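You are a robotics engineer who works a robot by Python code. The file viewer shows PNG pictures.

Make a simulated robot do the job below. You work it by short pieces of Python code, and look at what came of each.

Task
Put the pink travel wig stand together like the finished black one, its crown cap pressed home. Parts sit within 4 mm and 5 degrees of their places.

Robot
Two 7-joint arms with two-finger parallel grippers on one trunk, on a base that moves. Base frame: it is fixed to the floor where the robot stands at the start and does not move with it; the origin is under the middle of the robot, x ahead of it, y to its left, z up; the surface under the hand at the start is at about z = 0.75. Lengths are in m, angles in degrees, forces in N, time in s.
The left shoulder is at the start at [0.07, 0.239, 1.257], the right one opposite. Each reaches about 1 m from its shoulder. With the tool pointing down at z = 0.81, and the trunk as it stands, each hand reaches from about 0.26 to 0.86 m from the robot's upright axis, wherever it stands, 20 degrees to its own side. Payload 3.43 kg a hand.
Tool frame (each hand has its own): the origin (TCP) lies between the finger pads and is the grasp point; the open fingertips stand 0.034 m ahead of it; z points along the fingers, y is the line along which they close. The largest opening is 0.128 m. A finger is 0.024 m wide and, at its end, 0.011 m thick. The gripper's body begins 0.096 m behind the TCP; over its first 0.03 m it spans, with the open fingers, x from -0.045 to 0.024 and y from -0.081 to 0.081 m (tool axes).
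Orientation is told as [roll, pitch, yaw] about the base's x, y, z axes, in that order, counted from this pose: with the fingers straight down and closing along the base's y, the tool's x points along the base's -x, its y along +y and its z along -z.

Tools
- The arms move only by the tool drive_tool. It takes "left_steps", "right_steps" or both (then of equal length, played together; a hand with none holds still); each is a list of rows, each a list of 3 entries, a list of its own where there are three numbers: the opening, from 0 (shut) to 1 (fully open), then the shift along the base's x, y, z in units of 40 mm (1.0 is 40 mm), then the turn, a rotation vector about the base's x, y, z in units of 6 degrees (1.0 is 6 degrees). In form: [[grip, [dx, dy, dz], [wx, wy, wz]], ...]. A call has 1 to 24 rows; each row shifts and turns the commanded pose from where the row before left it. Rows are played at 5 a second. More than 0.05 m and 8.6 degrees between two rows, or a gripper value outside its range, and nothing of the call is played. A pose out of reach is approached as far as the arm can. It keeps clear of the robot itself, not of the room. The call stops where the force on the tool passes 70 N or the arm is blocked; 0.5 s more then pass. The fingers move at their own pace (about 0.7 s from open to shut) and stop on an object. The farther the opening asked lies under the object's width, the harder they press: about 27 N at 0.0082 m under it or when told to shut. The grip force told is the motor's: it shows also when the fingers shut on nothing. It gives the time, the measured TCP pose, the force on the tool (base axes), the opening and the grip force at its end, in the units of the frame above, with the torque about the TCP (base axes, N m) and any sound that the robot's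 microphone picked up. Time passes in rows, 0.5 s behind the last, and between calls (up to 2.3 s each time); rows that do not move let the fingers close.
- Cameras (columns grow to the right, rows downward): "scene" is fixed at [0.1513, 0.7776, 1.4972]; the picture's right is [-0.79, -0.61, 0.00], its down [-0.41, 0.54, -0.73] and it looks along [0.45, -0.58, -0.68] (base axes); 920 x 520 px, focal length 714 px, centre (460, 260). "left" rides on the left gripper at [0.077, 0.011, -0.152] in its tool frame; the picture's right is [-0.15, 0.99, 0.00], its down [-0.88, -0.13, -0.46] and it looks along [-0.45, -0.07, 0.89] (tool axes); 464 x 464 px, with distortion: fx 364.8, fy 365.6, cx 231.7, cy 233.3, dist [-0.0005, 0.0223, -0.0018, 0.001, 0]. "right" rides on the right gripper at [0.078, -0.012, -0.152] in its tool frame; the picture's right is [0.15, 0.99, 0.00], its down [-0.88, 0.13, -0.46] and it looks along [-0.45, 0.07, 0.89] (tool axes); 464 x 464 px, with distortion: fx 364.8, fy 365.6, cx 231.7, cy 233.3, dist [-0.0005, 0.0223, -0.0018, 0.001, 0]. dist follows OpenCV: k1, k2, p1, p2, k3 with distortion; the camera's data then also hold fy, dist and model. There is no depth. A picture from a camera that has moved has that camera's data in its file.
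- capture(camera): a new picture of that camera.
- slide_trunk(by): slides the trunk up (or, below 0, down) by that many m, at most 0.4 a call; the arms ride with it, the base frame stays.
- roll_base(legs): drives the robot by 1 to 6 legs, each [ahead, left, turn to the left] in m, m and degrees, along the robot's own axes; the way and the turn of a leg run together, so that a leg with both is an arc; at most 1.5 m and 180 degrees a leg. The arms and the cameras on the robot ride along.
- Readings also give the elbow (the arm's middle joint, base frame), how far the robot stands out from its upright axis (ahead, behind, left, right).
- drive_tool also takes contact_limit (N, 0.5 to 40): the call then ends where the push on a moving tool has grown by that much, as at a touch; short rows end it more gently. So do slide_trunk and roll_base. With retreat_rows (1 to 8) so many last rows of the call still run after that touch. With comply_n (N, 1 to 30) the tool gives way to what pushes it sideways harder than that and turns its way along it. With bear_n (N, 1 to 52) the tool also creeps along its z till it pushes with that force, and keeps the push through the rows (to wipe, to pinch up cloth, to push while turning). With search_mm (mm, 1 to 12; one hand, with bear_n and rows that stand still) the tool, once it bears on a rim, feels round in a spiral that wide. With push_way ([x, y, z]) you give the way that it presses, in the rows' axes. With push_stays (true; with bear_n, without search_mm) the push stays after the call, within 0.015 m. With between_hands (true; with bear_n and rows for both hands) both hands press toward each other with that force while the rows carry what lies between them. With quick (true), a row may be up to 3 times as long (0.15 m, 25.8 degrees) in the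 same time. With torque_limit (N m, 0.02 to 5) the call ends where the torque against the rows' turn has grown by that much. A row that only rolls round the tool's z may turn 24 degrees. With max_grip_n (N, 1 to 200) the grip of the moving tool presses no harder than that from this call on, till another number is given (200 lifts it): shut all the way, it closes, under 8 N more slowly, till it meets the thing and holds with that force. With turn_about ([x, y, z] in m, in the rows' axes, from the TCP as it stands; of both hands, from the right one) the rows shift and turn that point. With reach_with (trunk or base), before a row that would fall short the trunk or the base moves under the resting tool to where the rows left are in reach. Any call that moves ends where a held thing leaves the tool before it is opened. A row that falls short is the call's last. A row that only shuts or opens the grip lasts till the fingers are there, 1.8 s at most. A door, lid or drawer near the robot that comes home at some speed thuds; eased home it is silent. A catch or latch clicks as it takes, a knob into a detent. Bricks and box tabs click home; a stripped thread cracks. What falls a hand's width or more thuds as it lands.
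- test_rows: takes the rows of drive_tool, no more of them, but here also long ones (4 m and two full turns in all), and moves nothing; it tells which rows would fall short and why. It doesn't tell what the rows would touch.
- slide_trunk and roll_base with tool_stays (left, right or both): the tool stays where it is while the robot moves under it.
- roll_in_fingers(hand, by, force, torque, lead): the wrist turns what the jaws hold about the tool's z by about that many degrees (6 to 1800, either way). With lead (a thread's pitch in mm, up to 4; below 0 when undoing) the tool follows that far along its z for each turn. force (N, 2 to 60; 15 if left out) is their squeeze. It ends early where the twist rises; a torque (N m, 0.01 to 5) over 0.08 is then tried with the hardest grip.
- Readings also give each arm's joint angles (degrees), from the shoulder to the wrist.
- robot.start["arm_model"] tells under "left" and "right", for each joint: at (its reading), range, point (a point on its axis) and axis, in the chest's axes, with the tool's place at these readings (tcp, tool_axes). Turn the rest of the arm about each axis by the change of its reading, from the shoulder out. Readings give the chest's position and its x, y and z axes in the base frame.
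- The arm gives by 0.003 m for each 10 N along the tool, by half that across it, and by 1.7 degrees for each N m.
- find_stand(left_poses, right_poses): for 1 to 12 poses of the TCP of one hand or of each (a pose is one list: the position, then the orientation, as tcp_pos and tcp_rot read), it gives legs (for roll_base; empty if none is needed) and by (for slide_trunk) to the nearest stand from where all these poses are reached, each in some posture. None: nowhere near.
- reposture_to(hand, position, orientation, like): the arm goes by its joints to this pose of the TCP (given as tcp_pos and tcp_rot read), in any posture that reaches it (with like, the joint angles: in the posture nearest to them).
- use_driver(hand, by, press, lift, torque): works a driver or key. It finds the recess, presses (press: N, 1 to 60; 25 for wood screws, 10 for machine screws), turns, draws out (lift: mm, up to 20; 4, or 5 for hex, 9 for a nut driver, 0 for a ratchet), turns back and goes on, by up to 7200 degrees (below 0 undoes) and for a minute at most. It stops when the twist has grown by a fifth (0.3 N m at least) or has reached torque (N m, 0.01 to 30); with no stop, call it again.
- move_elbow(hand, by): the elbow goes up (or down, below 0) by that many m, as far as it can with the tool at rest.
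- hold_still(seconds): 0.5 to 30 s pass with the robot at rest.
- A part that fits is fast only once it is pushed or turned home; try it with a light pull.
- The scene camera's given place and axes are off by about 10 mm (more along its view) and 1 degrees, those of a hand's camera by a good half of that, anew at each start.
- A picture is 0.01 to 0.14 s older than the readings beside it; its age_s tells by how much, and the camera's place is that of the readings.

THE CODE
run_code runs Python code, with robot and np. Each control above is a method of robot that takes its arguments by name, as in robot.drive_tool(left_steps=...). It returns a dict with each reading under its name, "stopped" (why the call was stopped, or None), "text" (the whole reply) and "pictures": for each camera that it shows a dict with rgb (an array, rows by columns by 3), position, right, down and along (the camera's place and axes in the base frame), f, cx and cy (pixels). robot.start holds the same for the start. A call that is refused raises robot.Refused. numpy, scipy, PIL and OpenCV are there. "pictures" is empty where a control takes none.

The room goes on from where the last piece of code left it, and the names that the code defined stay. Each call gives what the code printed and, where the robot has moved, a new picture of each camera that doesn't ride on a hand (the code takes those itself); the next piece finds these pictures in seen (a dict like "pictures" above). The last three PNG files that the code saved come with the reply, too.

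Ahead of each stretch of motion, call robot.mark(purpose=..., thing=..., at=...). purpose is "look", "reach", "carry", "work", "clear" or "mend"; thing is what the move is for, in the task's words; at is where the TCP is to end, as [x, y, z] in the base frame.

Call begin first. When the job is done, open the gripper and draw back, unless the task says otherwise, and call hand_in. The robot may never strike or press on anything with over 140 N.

Request:
begin()

```text
The code runs in /workdir/runs/start0.
time: 0.0
left_tcp_pos: [0.514, 0.4282, 1.0799]
left_tcp_rot: [-0.1, 0.0, 0.0]
left_ft_force: [0.7, -0.3, 0.3]
left_torque: [-0.03, 0.01, -0.02]
left_grip_width: 0.128
left_grasp_force: 0.0
left_joint angles: [-33.8, 126.3, 21.1, 113.2, 112.5, -63.2, 35.1]
left_elbow: [0.2437, 0.575, 1.4591]
right_tcp_pos: [0.3597, -0.0423, 1.0822]
right_tcp_rot: [-0.1, 0.1, -0.1]
right_ft_force: [-0.5, 0.3, -0.1]
right_torque: [-0.02, -0.01, -0.02]
right_grip_width: 0.1282
right_grasp_force: 0.0
right_joint angles: [152.0, -4.4, -141.2, 137.2, 140.8, -22.6, 73.8]
right_elbow: [0.2917, -0.1887, 1.6215]
trunk travel left (down, up): [-0.737, 0.203]
robot x, y, heading: [-0.0026, -0.0011, -0.0]
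stands out: [0.572, 0.299, 0.668, 0.302]
chest position: [0.0034, 0.003, 1.2558]
chest axes: [[1.0, 0.0, -0.0031], [0.0, 1.0, -0.0018], [0.0031, 0.0018, 1.0]]
at 0 s; pictures: scene
```

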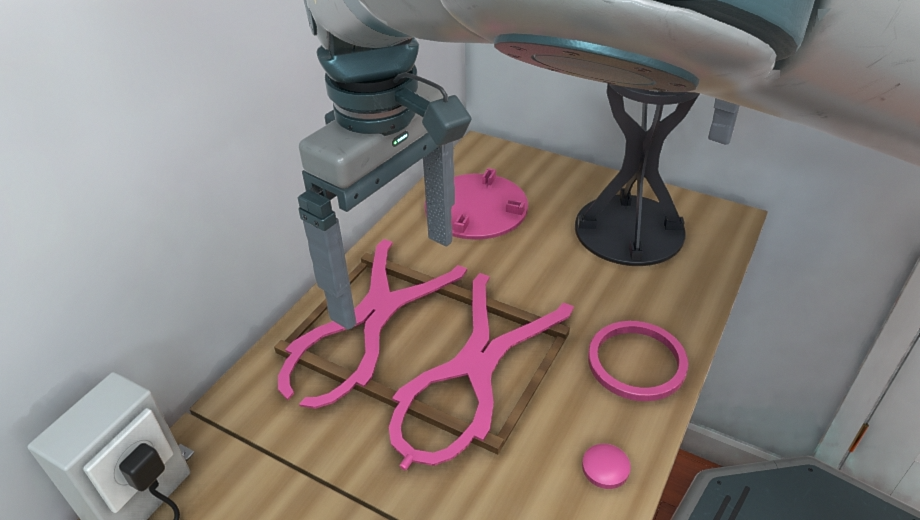

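```python
from PIL import Image
import cv2, json
print(robot.start.keys())
print(robot.start['text'])
print(json.dumps(robot.start['arm_model'],default=lambda o:np.array(o).tolist()))
P={}
for c in ['scene','left','right']:
    r=robot.capture(camera=c)
    p=r['pictures'][c]; P[c+'0']=p
    print(c,{k:v for k,v in p.items() if k!='rgb'})
    Image.fromarray(p['rgb']).resize((p['rgb'].shape[1]*2,p['rgb'].shape[0]*2),Image.LANCZOS).save(c+'0.png')
```

```text
dict_keys(['stopped', 'text', 'time', 'left_tcp_pos', 'left_tcp_rot', 'left_ft_force', 'left_torque', 'left_grip_width', 'left_grasp_force', 'left_joint angles', 'left_elbow', 'right_tcp_pos', 'right_tcp_rot', 'right_ft_force', 'right_torque', 'right_grip_width', 'right_grasp_force', 'right_joint angles', 'right_elbow', 'trunk travel left (down, up)', 'robot x, y, heading', 'stands out', 'chest position', 'chest axes', 'pictures', 'arm_model'])
time: 0.0
left_tcp_pos: [0.514, 0.4282, 1.0799]
left_tcp_rot: [-0.1, 0.0, 0.0]
left_ft_force: [0.7, -0.3, 0.3]
left_torque: [-0.03, 0.01, -0.02]
left_grip_width: 0.128
left_grasp_force: 0.0
left_joint angles: [-33.8, 126.3, 21.1, 113.2, 112.5, -63.2, 35.1]
left_elbow: [0.2437, 0.575, 1.4591]
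right_tcp_pos: [0.3597, -0.0423, 1.0822]
right_tcp_rot: [-0.1, 0.1, -0.1]
right_ft_force: [-0.5, 0.3, -0.1]
right_torque: [-0.02, -0.01, -0.02]
right_grip_width: 0.1282
right_grasp_force: 0.0
right_joint angles: [152.0, -4.4, -141.2, 137.2, 140.8, -22.6, 73.8]
right_elbow: [0.2917, -0.1887, 1.6215]
trunk travel left (down, up): [-0.737, 0.203]
robot x, y, heading: [-0.0026, -0.0011, -0.0]
stands out: [0.572, 0.299, 0.668, 0.302]
chest position: [0.0034, 0.003, 1.2558]
chest axes: [[1.0, 0.0, -0.0031], [0.0, 1.0, -0.0018], [0.0031, 0.0018, 1.0]]
{"left": {"at": [-33.85, 126.34, 21.15, 113.16, 112.45, -63.21, 35.13], "range": [[-66.0, 170.0], [-23.0, 147.0], [-147.0, 147.0], [2.0, 144.0], [-164.0, 164.0], [-115.0, 115.0], [-172.0, 172.0]], "point": [[0.0662, 0.161, 0.0009], [0.0662, 0.2372, 0.001], [0.1084, 0.3406, 0.0646], [0.2375, 0.5749, 0.2039], [0.3383, 0.5411, 0.1669], [0.506, 0.4238, 0.0644], [0.5063, 0.4239, 0.0094]], "axis": [[0.0, -1.0, -0.0018], [0.8322, 0.001, -0.5545], [-0.3286, -0.8046, -0.4946], [-0.1163, 0.5542, -0.8243], [-0.7325, 0.5126, 0.448], [-0.5755, -0.8178, -0.0053], [-0.0056, -0.0025, 1.0]], "slides": [false, false, false, false, false, false, false], "tcp": [0.5073, 0.4244, -0.1716], "tool_axes": [[-1.0, 0.0, -0.0056], [0.0, 1.0, 0.0025], [0.0056, 0.0025, -1.0]]}, "right": {"at": [151.99, -4.37, -141.16, 137.15, 140.76, -22.57, 73.81], "range": [[-66.0, 170.0], [-23.0, 147.0], [-147.0, 147.0], [2.0, 144.0], [-164.0, 164.0], [-115.0, 115.0], [-172.0, 172.0]], "point": [[0.0662, -0.1656, 0.0003], [0.0662, -0.2417, 0.0001], [0.126, -0.2321, 0.1135], [0.2874, -0.1893, 0.3647], [0.3257, -0.1327, 0.2753], [0.3513, -0.0478, 0.0643], [0.3516, -0.0476, 0.0093]], "axis": [[0.0, -1.0, -0.0018], [0.8843, 0.0009, -0.467], [0.4656, 0.0746, 0.8818], [-0.5823, 0.7762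, 0.2418], [0.1118, 0.371, -0.9219], [0.9604, -0.2788, 0.0043], [0.0052, 0.0026, -1.0]], "slides": [false, false, false, false, false, false, false], "tcp": [0.3525, -0.0472, -0.1717], "tool_axes": [[-1.0, 0.0, -0.0052], [-0.0001, 1.0, 0.0026], [0.0052, 0.0026, -1.0]]}}
scene {'position': array([0.1513, 0.7776, 1.4972]), 'right': array([-0.7932, -0.609 ,  0.    ]), 'down': array([-0.4137,  0.5388, -0.7339]), 'along': array([ 0.4469, -0.5821, -0.6793]), 'f': 714.3, 'cx': 460.0, 'cy': 260.0, 'age_s': 0.12}
left {'position': array([0.4363, 0.4415, 1.2329]), 'right': array([ 0.1476,  0.989 , -0.0015]), 'down': array([ 0.8803, -0.1306,  0.4562]), 'along': array([ 0.451 , -0.0686, -0.8899]), 'f': 364.8, 'cx': 231.7, 'cy': 233.3, 'fy': 365.6, 'dist': array([-0.0005,  0.0223, -0.0018,  0.001 ,  0.    ]), 'model': 'radial', 'age_s': 0.045}
right {'position': array([ 0.2808, -0.0547,  1.2355]), 'right': array([-0.1484,  0.9889, -0.0027]), 'down': array([0.8804, 0.1334, 0.455 ]), 'along': array([ 0.4503,  0.0652, -0.8905]), 'f': 364.8, 'cx': 231.7, 'cy': 233.3, 'fy': 365.6, 'dist': array([-0.0005,  0.0223, -0.0018,  0.001 ,  0.    ]), 'model': 'radial', 'age_s': 0.017}
at 0 s; pictures: scene0.png, left0.png, right0.png
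```

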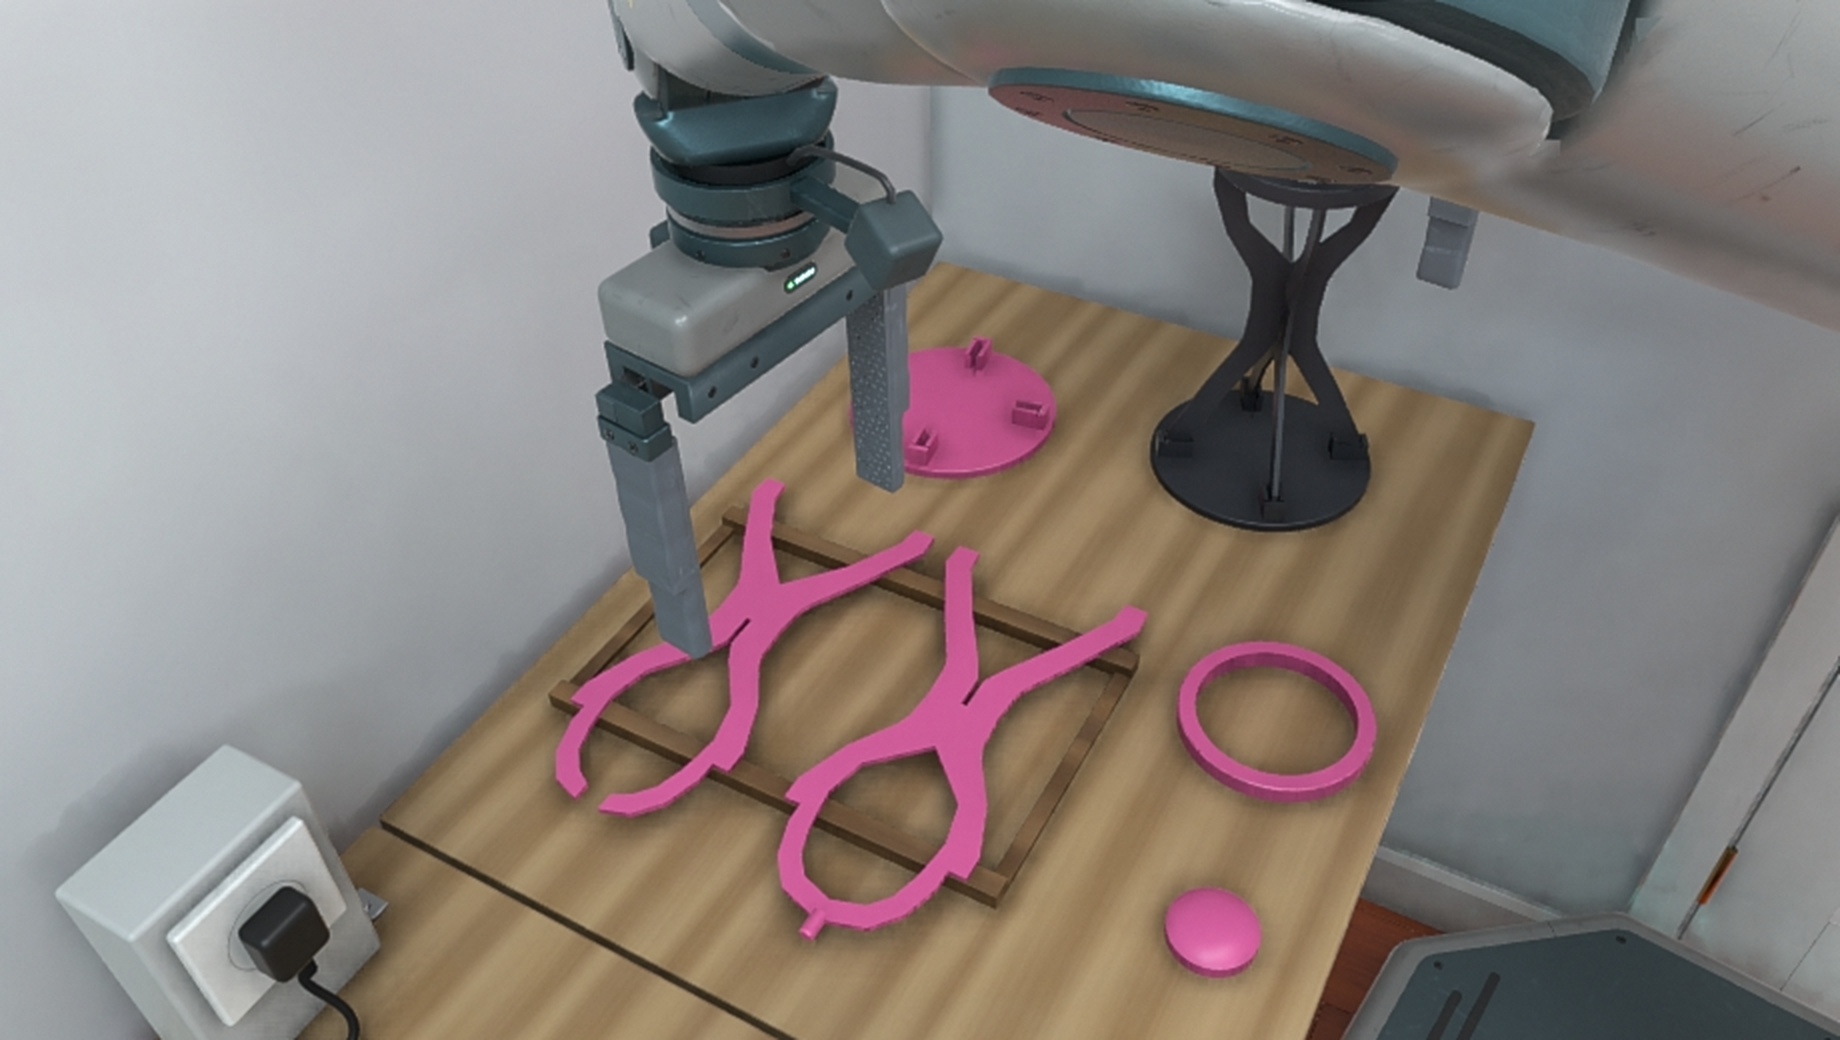

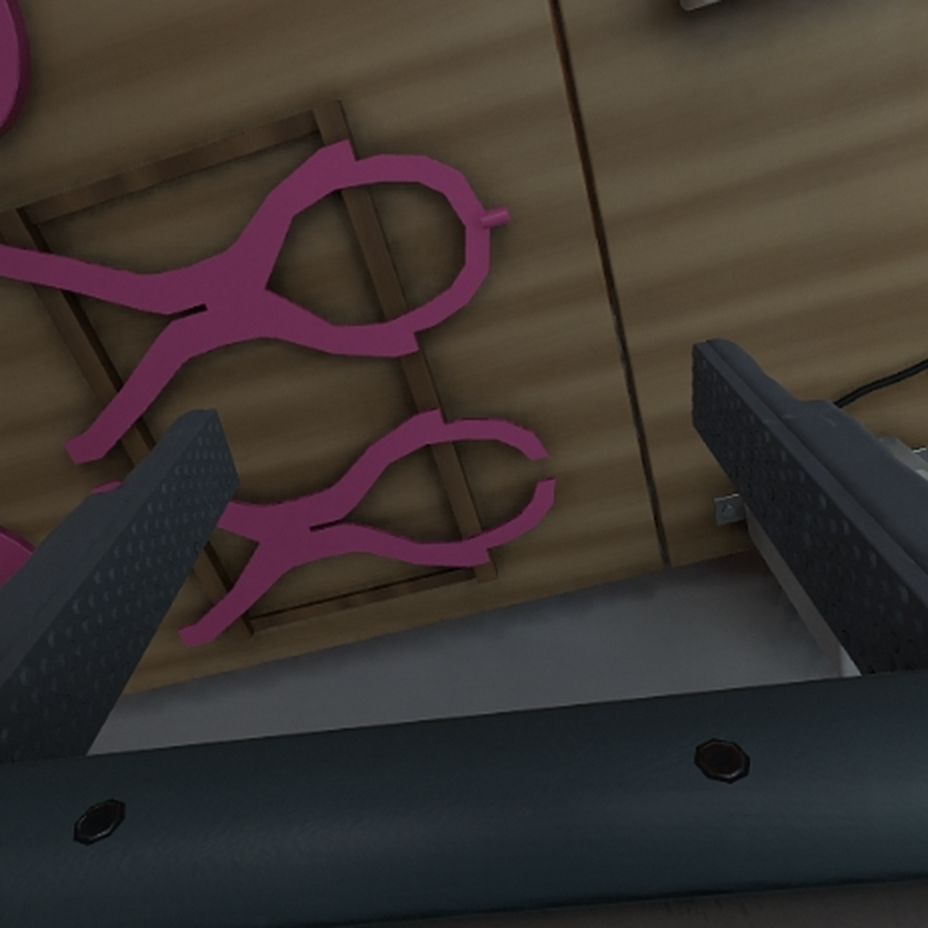

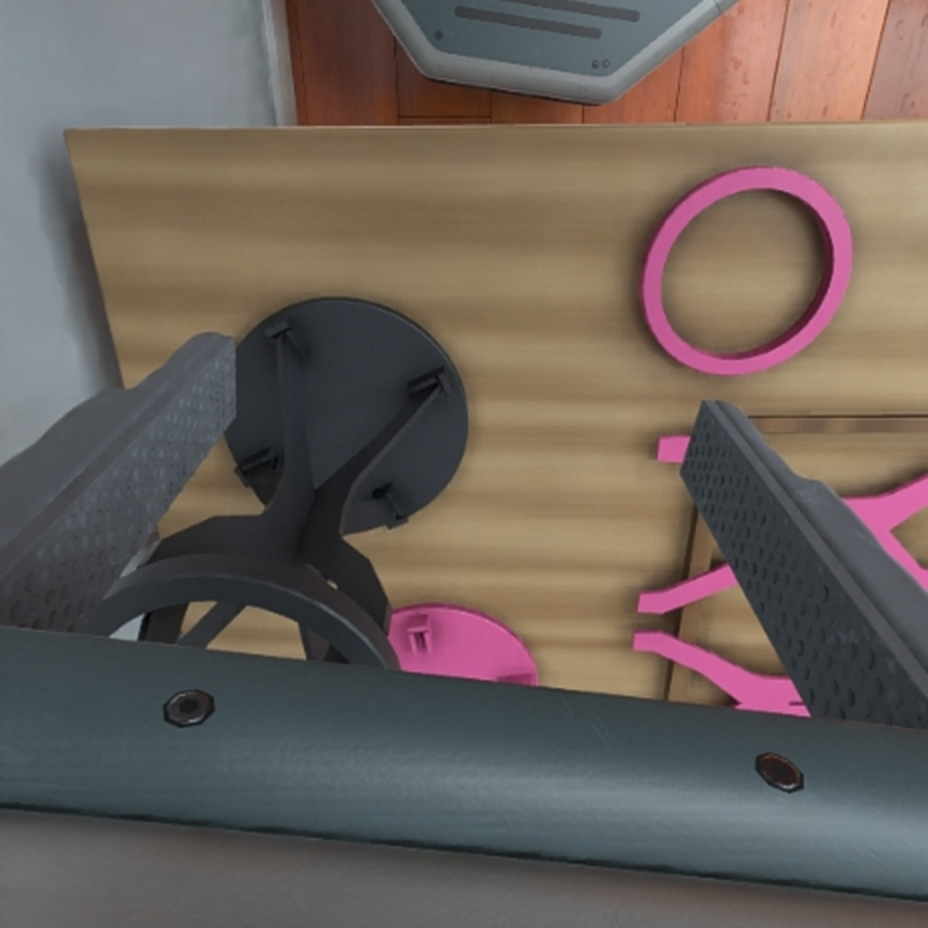

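```python
from scipy.spatial.transform import Rotation as Rot
from scipy.optimize import least_squares
np.set_printoptions(precision=4,suppress=True,linewidth=160)
def Kof(p): return np.array([[p['f'],0,p['cx']],[0,p.get('fy',p['f']),p['cy']],[0,0,1.]])
def Rof(p): return np.array([p['right'],p['down'],p['along']]).T
def ray(p,uv):
    uv=np.array(uv,float).reshape(-1,1,2)
    n=cv2.undistortPoints(uv,Kof(p),np.array(p.get('dist',np.zeros(5)),float)).reshape(-1,2)
    d=np.c_[n,np.ones(len(n))]@Rof(p).T
    return d/np.linalg.norm(d,axis=1)[:,None]
def onz(p,uv,z):
    d=ray(p,uv); o=np.array(p['position']); t=(z-o[2])/d[:,2]
    return (o+d*t[:,None]).squeeze()
def proj(p,X):
    X=np.array(X,float).reshape(-1,3); c=(X-p['position'])@Rof(p)
    x=c[:,0]/c[:,2]; y=c[:,1]/c[:,2]; k1,k2,p1,p2,k3=p.get('dist',np.zeros(5))
    r2=x*x+y*y; g=1+k1*r2+k2*r2*r2+k3*r2**3
    xd=x*g+2*p1*x*y+p2*(r2+2*x*x); yd=y*g+p1*(r2+2*y*y)+2*p2*x*y
    return np.c_[p['f']*xd+p['cx'],p.get('fy',p['f'])*yd+p['cy']].squeeze()
def tri(obs):
    A=np.zeros((3,3));b=np.zeros(3)
    for p,uv in obs:
        d=ray(p,uv)[0];M=np.eye(3)-np.outer(d,d);A+=M;b+=M@p['position']
    X=np.linalg.solve(A,b)
    return X,[np.round(proj(p,X)-uv,1) for p,uv in obs]
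def crop(p,box,s,name,gamma=1.0,grid=20,pts=None,lines=None):
    x0,y0,x1,y1=box
    im=p['rgb'] if isinstance(p,dict) else p
    im=(255*(im[y0:y1,x0:x1]/255.)**gamma).astype(np.uint8)
    im=cv2.resize(im,None,fx=s,fy=s,interpolation=cv2.INTER_CUBIC)
    f=lambda u,v:(int(round((u-x0+.5)*s-.5)),int(round((v-y0+.5)*s-.5)))
    if grid:
        for x in range(-(-x0//grid)*grid,x1,grid):
            a=f(x,y0)[0]; cv2.line(im,(a,0),(a,8),(255,255,0),1); cv2.putText(im,str(x),(a-12,20),0,0.4,(255,255,0),1)
            for y in range(-(-y0//grid)*grid,y1,grid): cv2.circle(im,f(x,y),1,(255,255,0),-1)
        for y in range(-(-y0//grid)*grid,y1,grid):
            a=f(x0,y)[1]; cv2.line(im,(0,a),(8,a),(255,255,0),1); cv2.putText(im,str(y),(10,a+4),0,0.4,(255,255,0),1)
    if pts is not None:
        for u,v in np.array(pts).reshape(-1,2): cv2.circle(im,f(u,v),2,(0,255,0),-1)
    if lines is not None:
        for L in lines:
            cv2.polylines(im,[np.array([f(u,v) for u,v in L],np.int32)],False,(0,255,0),1,cv2.LINE_AA)
    Image.fromarray(im).save(name)
def cap(c,n=6):
    ps=[robot.capture(camera=c)['pictures'][c] for i in range(n)]
    p=dict(ps[-1]); p['rgb']=np.mean([q['rgb'].astype(float) for q in ps],0).round().astype(np.uint8)
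    return p
a=robot.capture(camera='scene'); print(a['text']); print(np.abs(a['pictures']['scene']['rgb'].astype(int)-P['scene0']['rgb']).mean())
crop(P['scene0'],(260,225,590,480),5,'a.png')
crop(P['left0'],(0,40,300,340),5,'b.png',0.6)
crop(P['scene0'],(420,150,700,275),6,'c.png',0.7,grid=10)
```

```text
taken
0.8935653567447046
at 0 s; pictures: a.png, b.png, c.png
```

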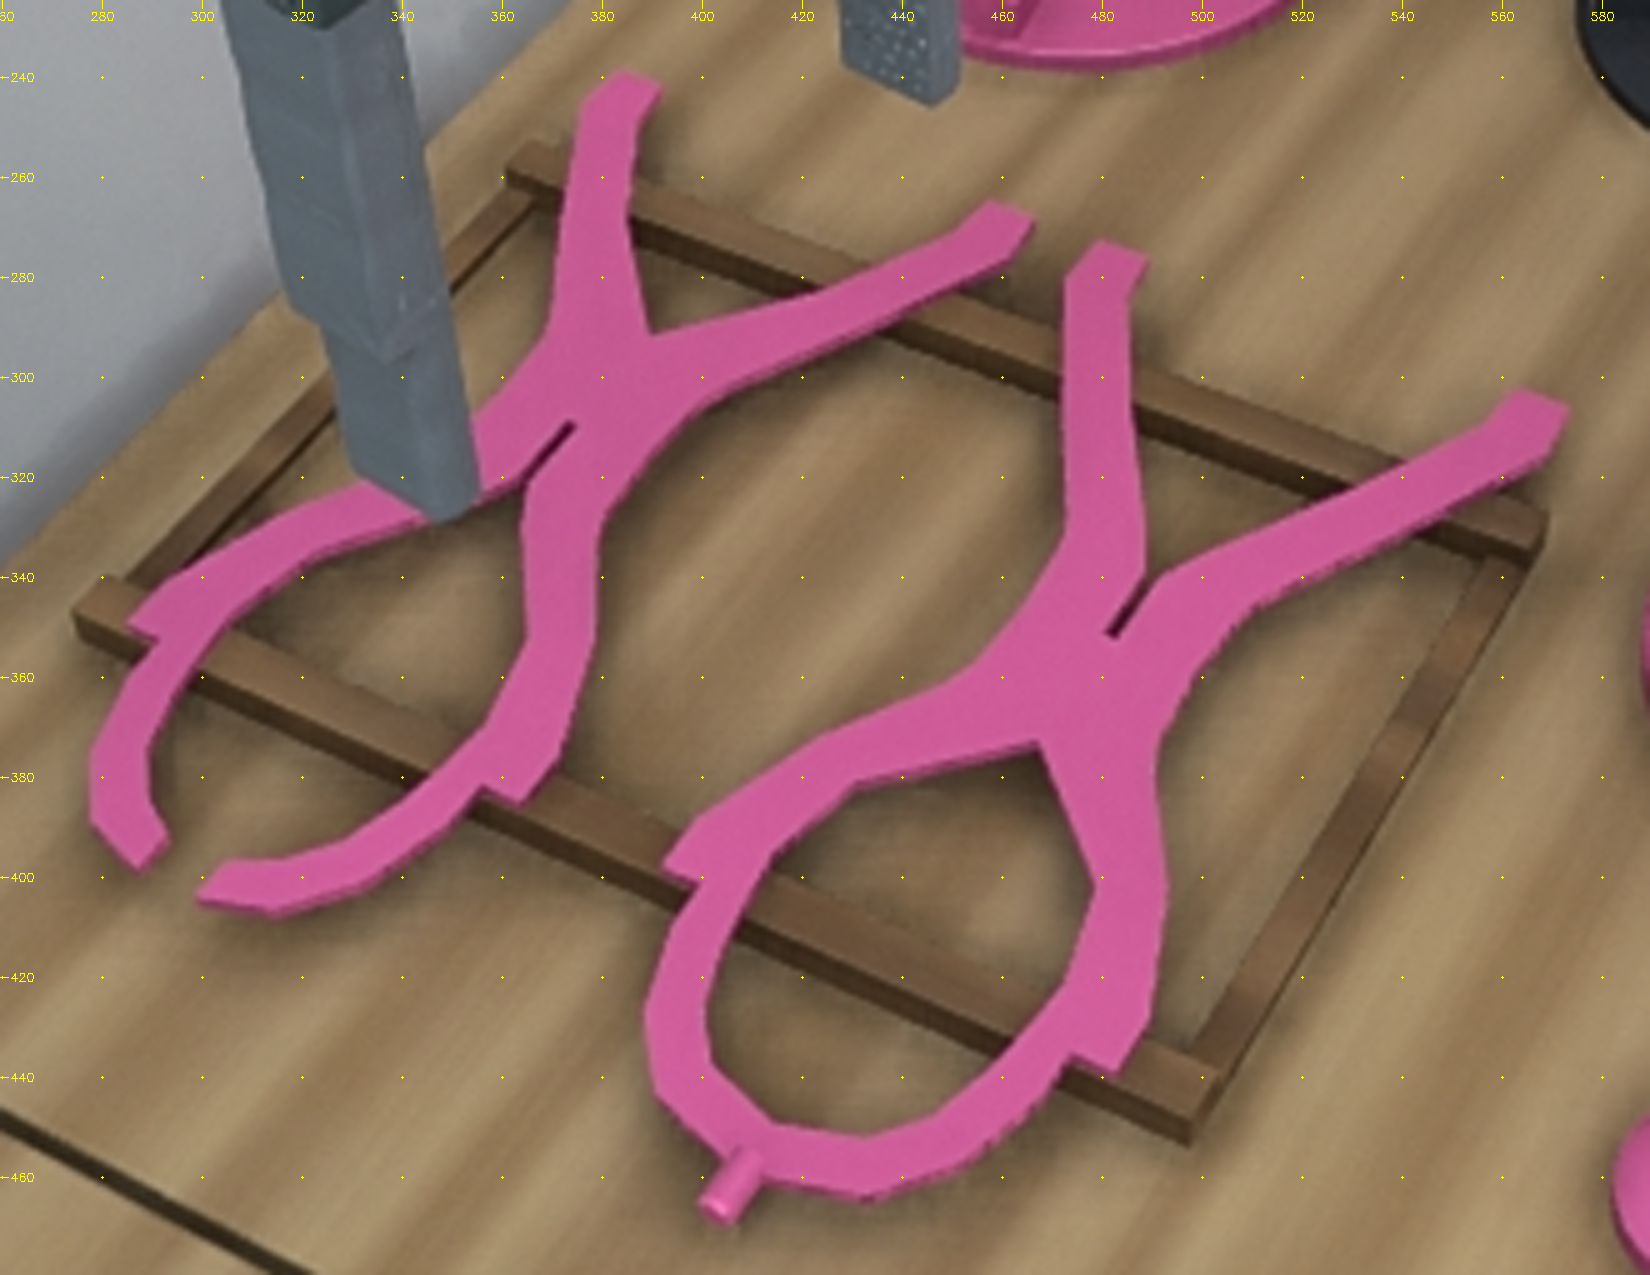

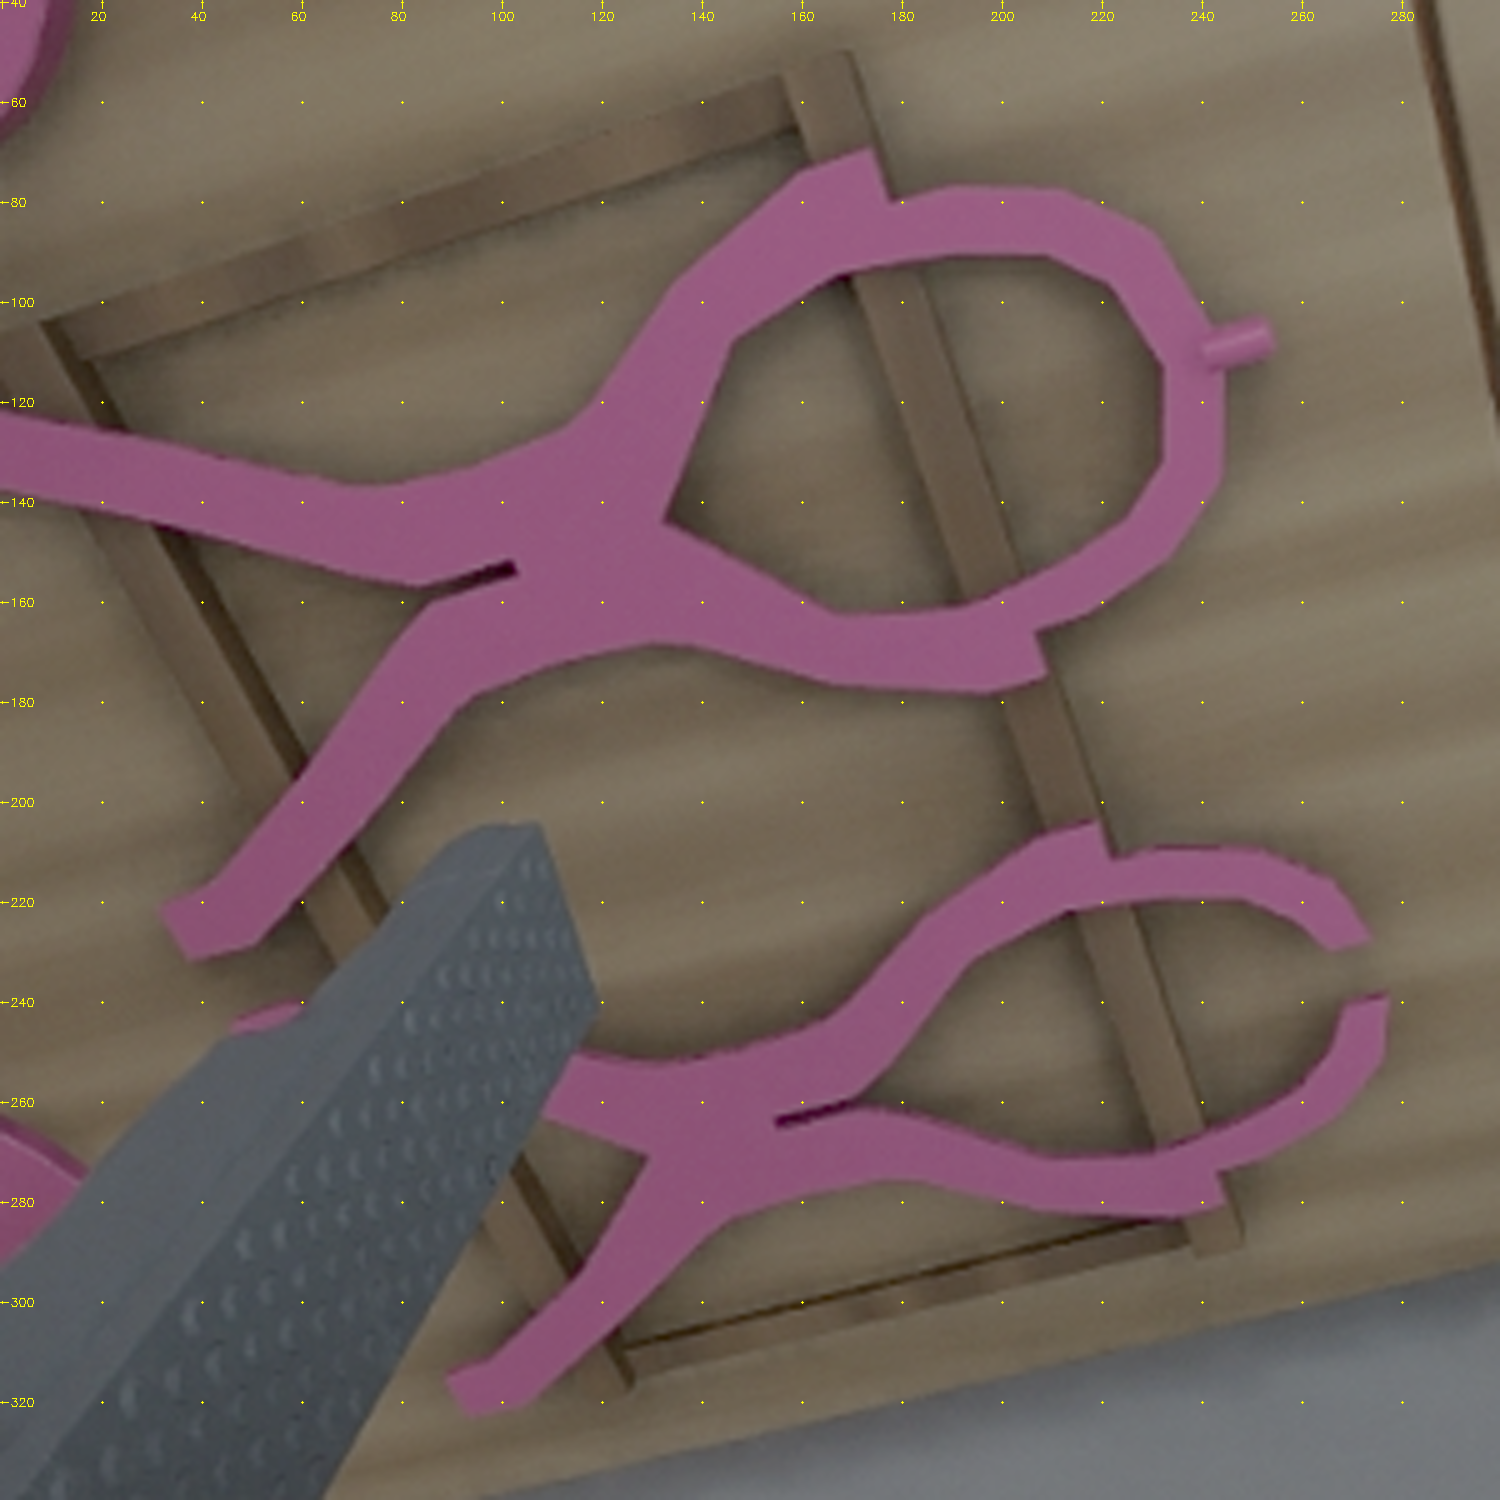

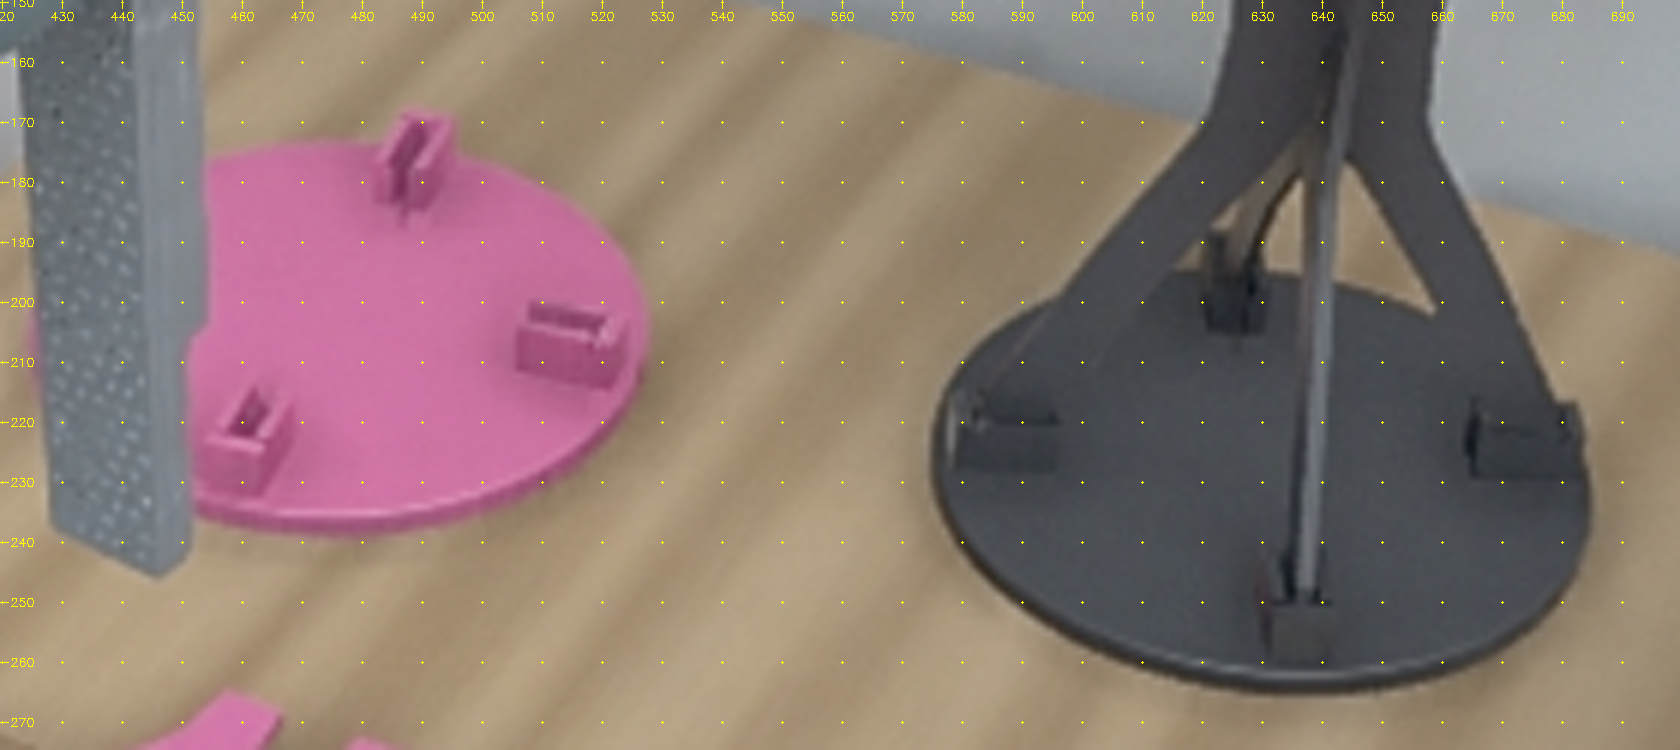

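```python
def uc(box,s): return lambda x,y:np.array([(x+.5)/s-.5+box[0],(y+.5)/s-.5+box[1]])
S=uc((260,225),5); L=uc((0,40),5)
pairs={'Bslot':(S(1112,637),L(516,567)),'Bcrotch':(S(1038,739),L(665,521)),'Bsh1':(S(1118,1070),L(872,147)),'Bsh2':(S(662,862),L(1049,675)),
'Bsh1i':(S(1071,1051),L(890,203)),'Bsh2i':(S(702,880),L(1034,631)),
'Bfoot2o':(S(1100,238),L(189,963)),'Bfoot2i':(S(1148,256),L(158,911)),
'Aslot':(S(571,422),L(776,1123)),'Acrotch':(S(651,334),L(649,1157)),'Ash1':(S(523,800),L(1099,820)),'Ash2':(S(126,622),L(1227,1205)),
'Afoot2o':(S(622,68),L(468,1418)),'Afoot2i':(S(663,84),L(444,1380)),'Atip1':(S(195,895),L(1371,938)),'Atip2':(S(138,867),L(1389,992))}
for k,(a,b) in pairs.items():
    X,e=tri([(P['scene0'],a),(P['left0'],b)]); print(k,X,e, onz(P['left0'],b,0.766))
print('base',onz(P['scene0'],[(489,173),(515,203),(461,219)],0.77))
print('black',onz(P['scene0'],[(588,217),(673,219),(636,246),(626,195)],0.77))
print('ring',onz(P['scene0'],[(638,357)],0.762),'cap',onz(P['scene0'],[(606,464)],0.762))
print('table',onz(P['scene0'],[(767,211),(470,131),(190,411),(655,519)],0.75))
crop(P['right0'],(100,130,464,380),4,'a.png',0.7)
```

```text
Bslot [0.5481 0.2172 0.6745] [array([-4.2,  0.6]), array([-3.7, -2.4])] [0.5335 0.2577 0.766 ]
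Bcrotch [0.537  0.2707 0.6891] [array([-5.2,  0.3]), array([-4.2, -3.3])] [0.5276 0.2991 0.766 ]
Bsh1 [0.4465 0.357  0.7106] [array([-5.9,  0.6]), array([-4.8, -4.2])] [0.4505 0.3705 0.766 ]
Bsh2 [0.5893 0.3771 0.7078] [array([-8.6, -2.1]), array([-4.9, -6.6])] [0.5821 0.3891 0.766 ]
Bsh1i [0.4603 0.3585 0.7086] [array([-5.9,  0.4]), array([-4.6, -4.2])] [0.4629 0.3721 0.766 ]
Bsh2i [0.5762 0.375  0.7076] [array([-8.3, -1.7]), array([-4.9, -6.2])] [0.5698 0.3873 0.766 ]
Bfoot2o [0.6998 0.0107 0.5933] [array([-2.1,  0.5]), array([-2.1, -0.9])] [0.6305 0.1294 0.766 ]
Bfoot2i [0.6738 0.015  0.6029] [array([-1.4,  0.5]), array([-1.5, -0.6])] [0.6135 0.1272 0.766 ]
Aslot [0.7418 0.2517 0.6815] [array([-7.9, -3.9]), array([-3.7, -6.9])] [0.7076 0.2833 0.766 ]
Acrotch [0.7597 0.1956 0.6641] [array([-7.6, -3.4]), array([-3.7, -6.5])] [0.7138 0.2421 0.766 ]
Ash1 [0.6342 0.3849 0.7105] [array([-9.2, -3.4]), array([-4.7, -7.5])] [0.625  0.3955 0.766 ]
Ash2 [0.7646 0.4091 0.7242] [array([-9.4, -7.9]), array([ -2.9, -10.2])] [0.7568 0.4137 0.766 ]
Afoot2o [0.8658 0.093  0.6605] [array([-7.2, -6.2]), array([-2. , -8.4])] [0.804 0.155 0.766]
Afoot2i [0.8661 0.0729 0.6361] [array([-7.1, -5. ]), array([-2.5, -7.3])] [0.7875 0.1523 0.766 ]
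Atip1 [0.6778 0.464  0.722 ] [array([-10. ,  -5.9]), array([-4. , -9.1])] [0.6721 0.4663 0.766 ]
Atip2 [0.6947 0.4678 0.7258] [array([-10. ,  -6.5]), array([-3.8, -9.4])] [0.6902 0.4698 0.766 ]
base [[ 0.7246 -0.0513  0.77  ]
 [ 0.642  -0.0096  0.77  ]
 [ 0.6872  0.077   0.77  ]]
black [[ 0.5288 -0.051   0.77  ]
 [ 0.4185 -0.1293  0.77  ]
 [ 0.4352 -0.0347  0.77  ]
 [ 0.5077 -0.1397  0.77  ]]
ring [0.3335 0.154  0.762 ] cap [0.2891 0.3205 0.762 ]
table [[ 0.3109 -0.2688  0.75  ]
 [ 0.849  -0.1625  0.75  ]
 [ 0.7416  0.5645  0.75  ]
 [ 0.2148  0.3405  0.75  ]]
at 0 s; pictures: a.png
```

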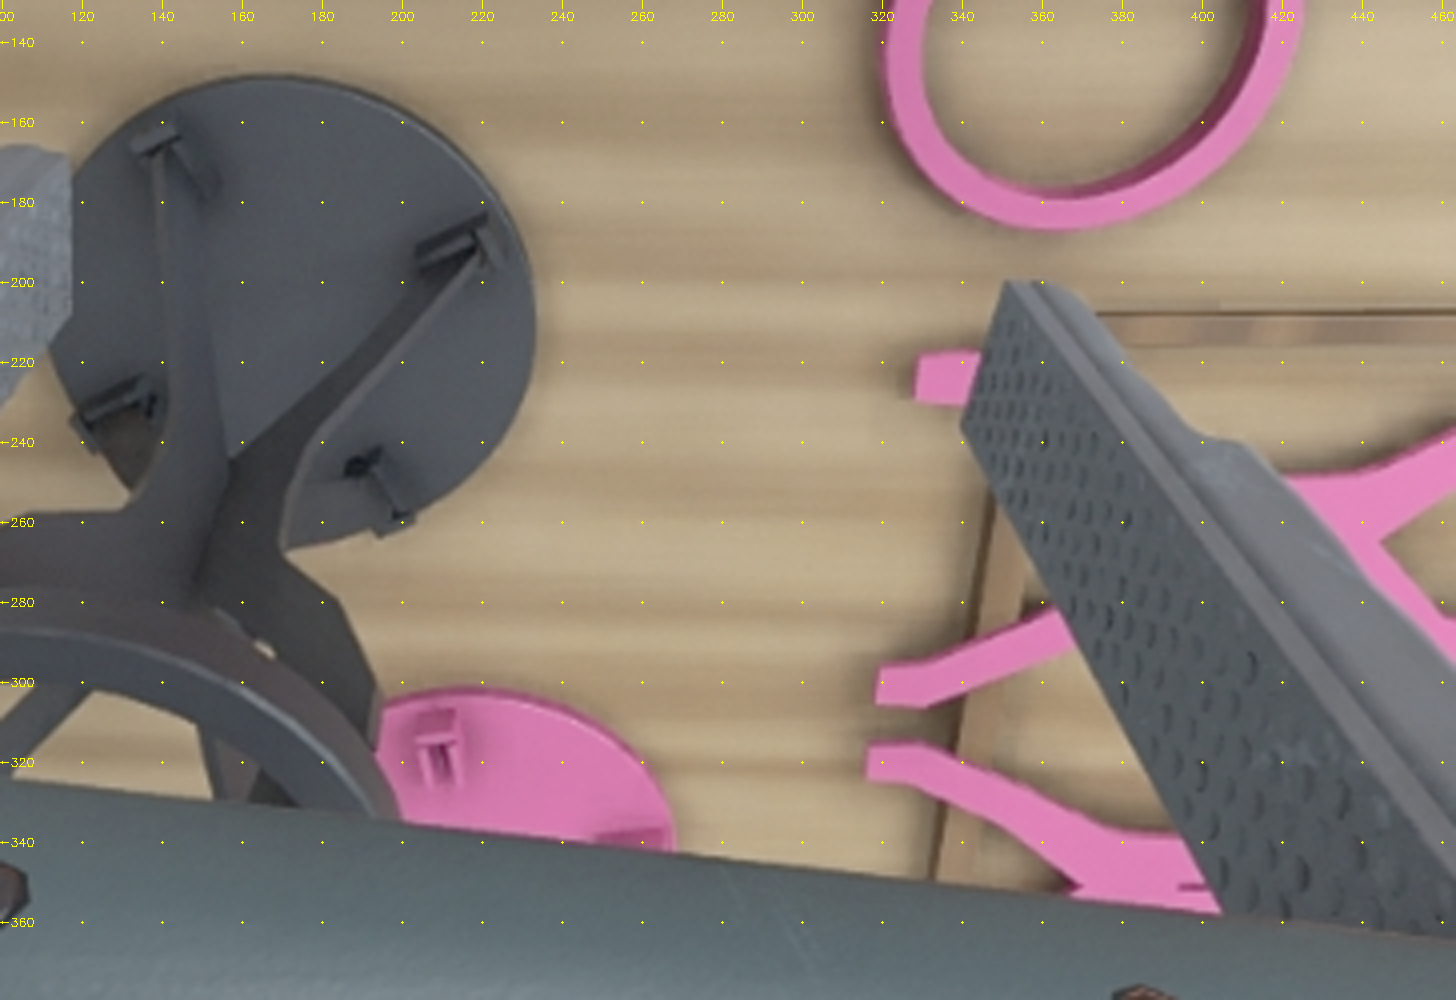

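```python
R0=np.diag([-1.,1,-1])
def Rtool(rpy): return Rot.from_euler('xyz',rpy,degrees=True).as_matrix()@R0
def rpy_of(R): return Rot.from_matrix(R@R0.T).as_euler('xyz',degrees=True)
st=robot.start
MOUNT={}
for h in ['left','right']:
    R=Rtool(st[h+'_tcp_rot']); t=np.array(st[h+'_tcp_pos']); p=P[h+'0']
    MOUNT[h]=(R.T@Rof(p),R.T@(p['position']-t)); print(MOUNT[h])
def fingerpts(w):
    return np.array([[sx*0.012,sy*(w/2+d),0.034] for sy in(-1,1) for d in (0,0.011) for sx in (1,-1)])
ims=[]
for h in ['left','right']:
    R=Rtool(st[h+'_tcp_rot']); t=np.array(st[h+'_tcp_pos']); p=P[h+'0']=cap(h)
    uv=proj(p,fingerpts(.128)@R.T+t); print(uv)
    crop(p,(70,150,400,270),5,h+'.png',0.55,pts=uv,grid=10)
P['scene0']=cap('scene')
R=Rtool(st['left_tcp_rot']); t=np.array(st['left_tcp_pos'])
uv=proj(P['scene0'],fingerpts(.128)@R.T+t)
R=Rtool(st['right_tcp_rot']); t=np.array(st['right_tcp_pos'])
uv=np.r_[uv,proj(P['scene0'],fingerpts(.128)@R.T+t)]
crop(P['scene0'],(300,90,760,350),4,'a.png',0.7,pts=uv)
```

```text
(array([[-0.1476, -0.8803, -0.451 ],
       [ 0.989 , -0.1314, -0.067 ],
       [-0.0002, -0.456 ,  0.89  ]]), array([ 0.0777,  0.013 , -0.153 ]))
(array([[ 0.1501, -0.8794, -0.4517],
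       [ 0.9886,  0.1341,  0.0675],
       [ 0.0012, -0.4568,  0.8896]]), array([ 0.0791, -0.0128, -0.1531]))
[[111.1568 201.7629]
 [123.4397 239.8023]
 [ 91.9548 204.4677]
 [105.1865 242.24  ]
 [345.6465 168.3342]
 [345.8782 209.8326]
 [366.8646 165.2718]
 [365.9447 207.105 ]]
[[117.6393 170.2303]
 [117.31   211.4009]
 [ 96.5879 167.1465]
 [ 97.397  208.6426]
 [351.2261 203.9946]
 [338.8892 241.7912]
 [370.4296 206.7348]
 [357.1404 244.2699]]
at 0 s; pictures: left.png, right.png, a.png
```

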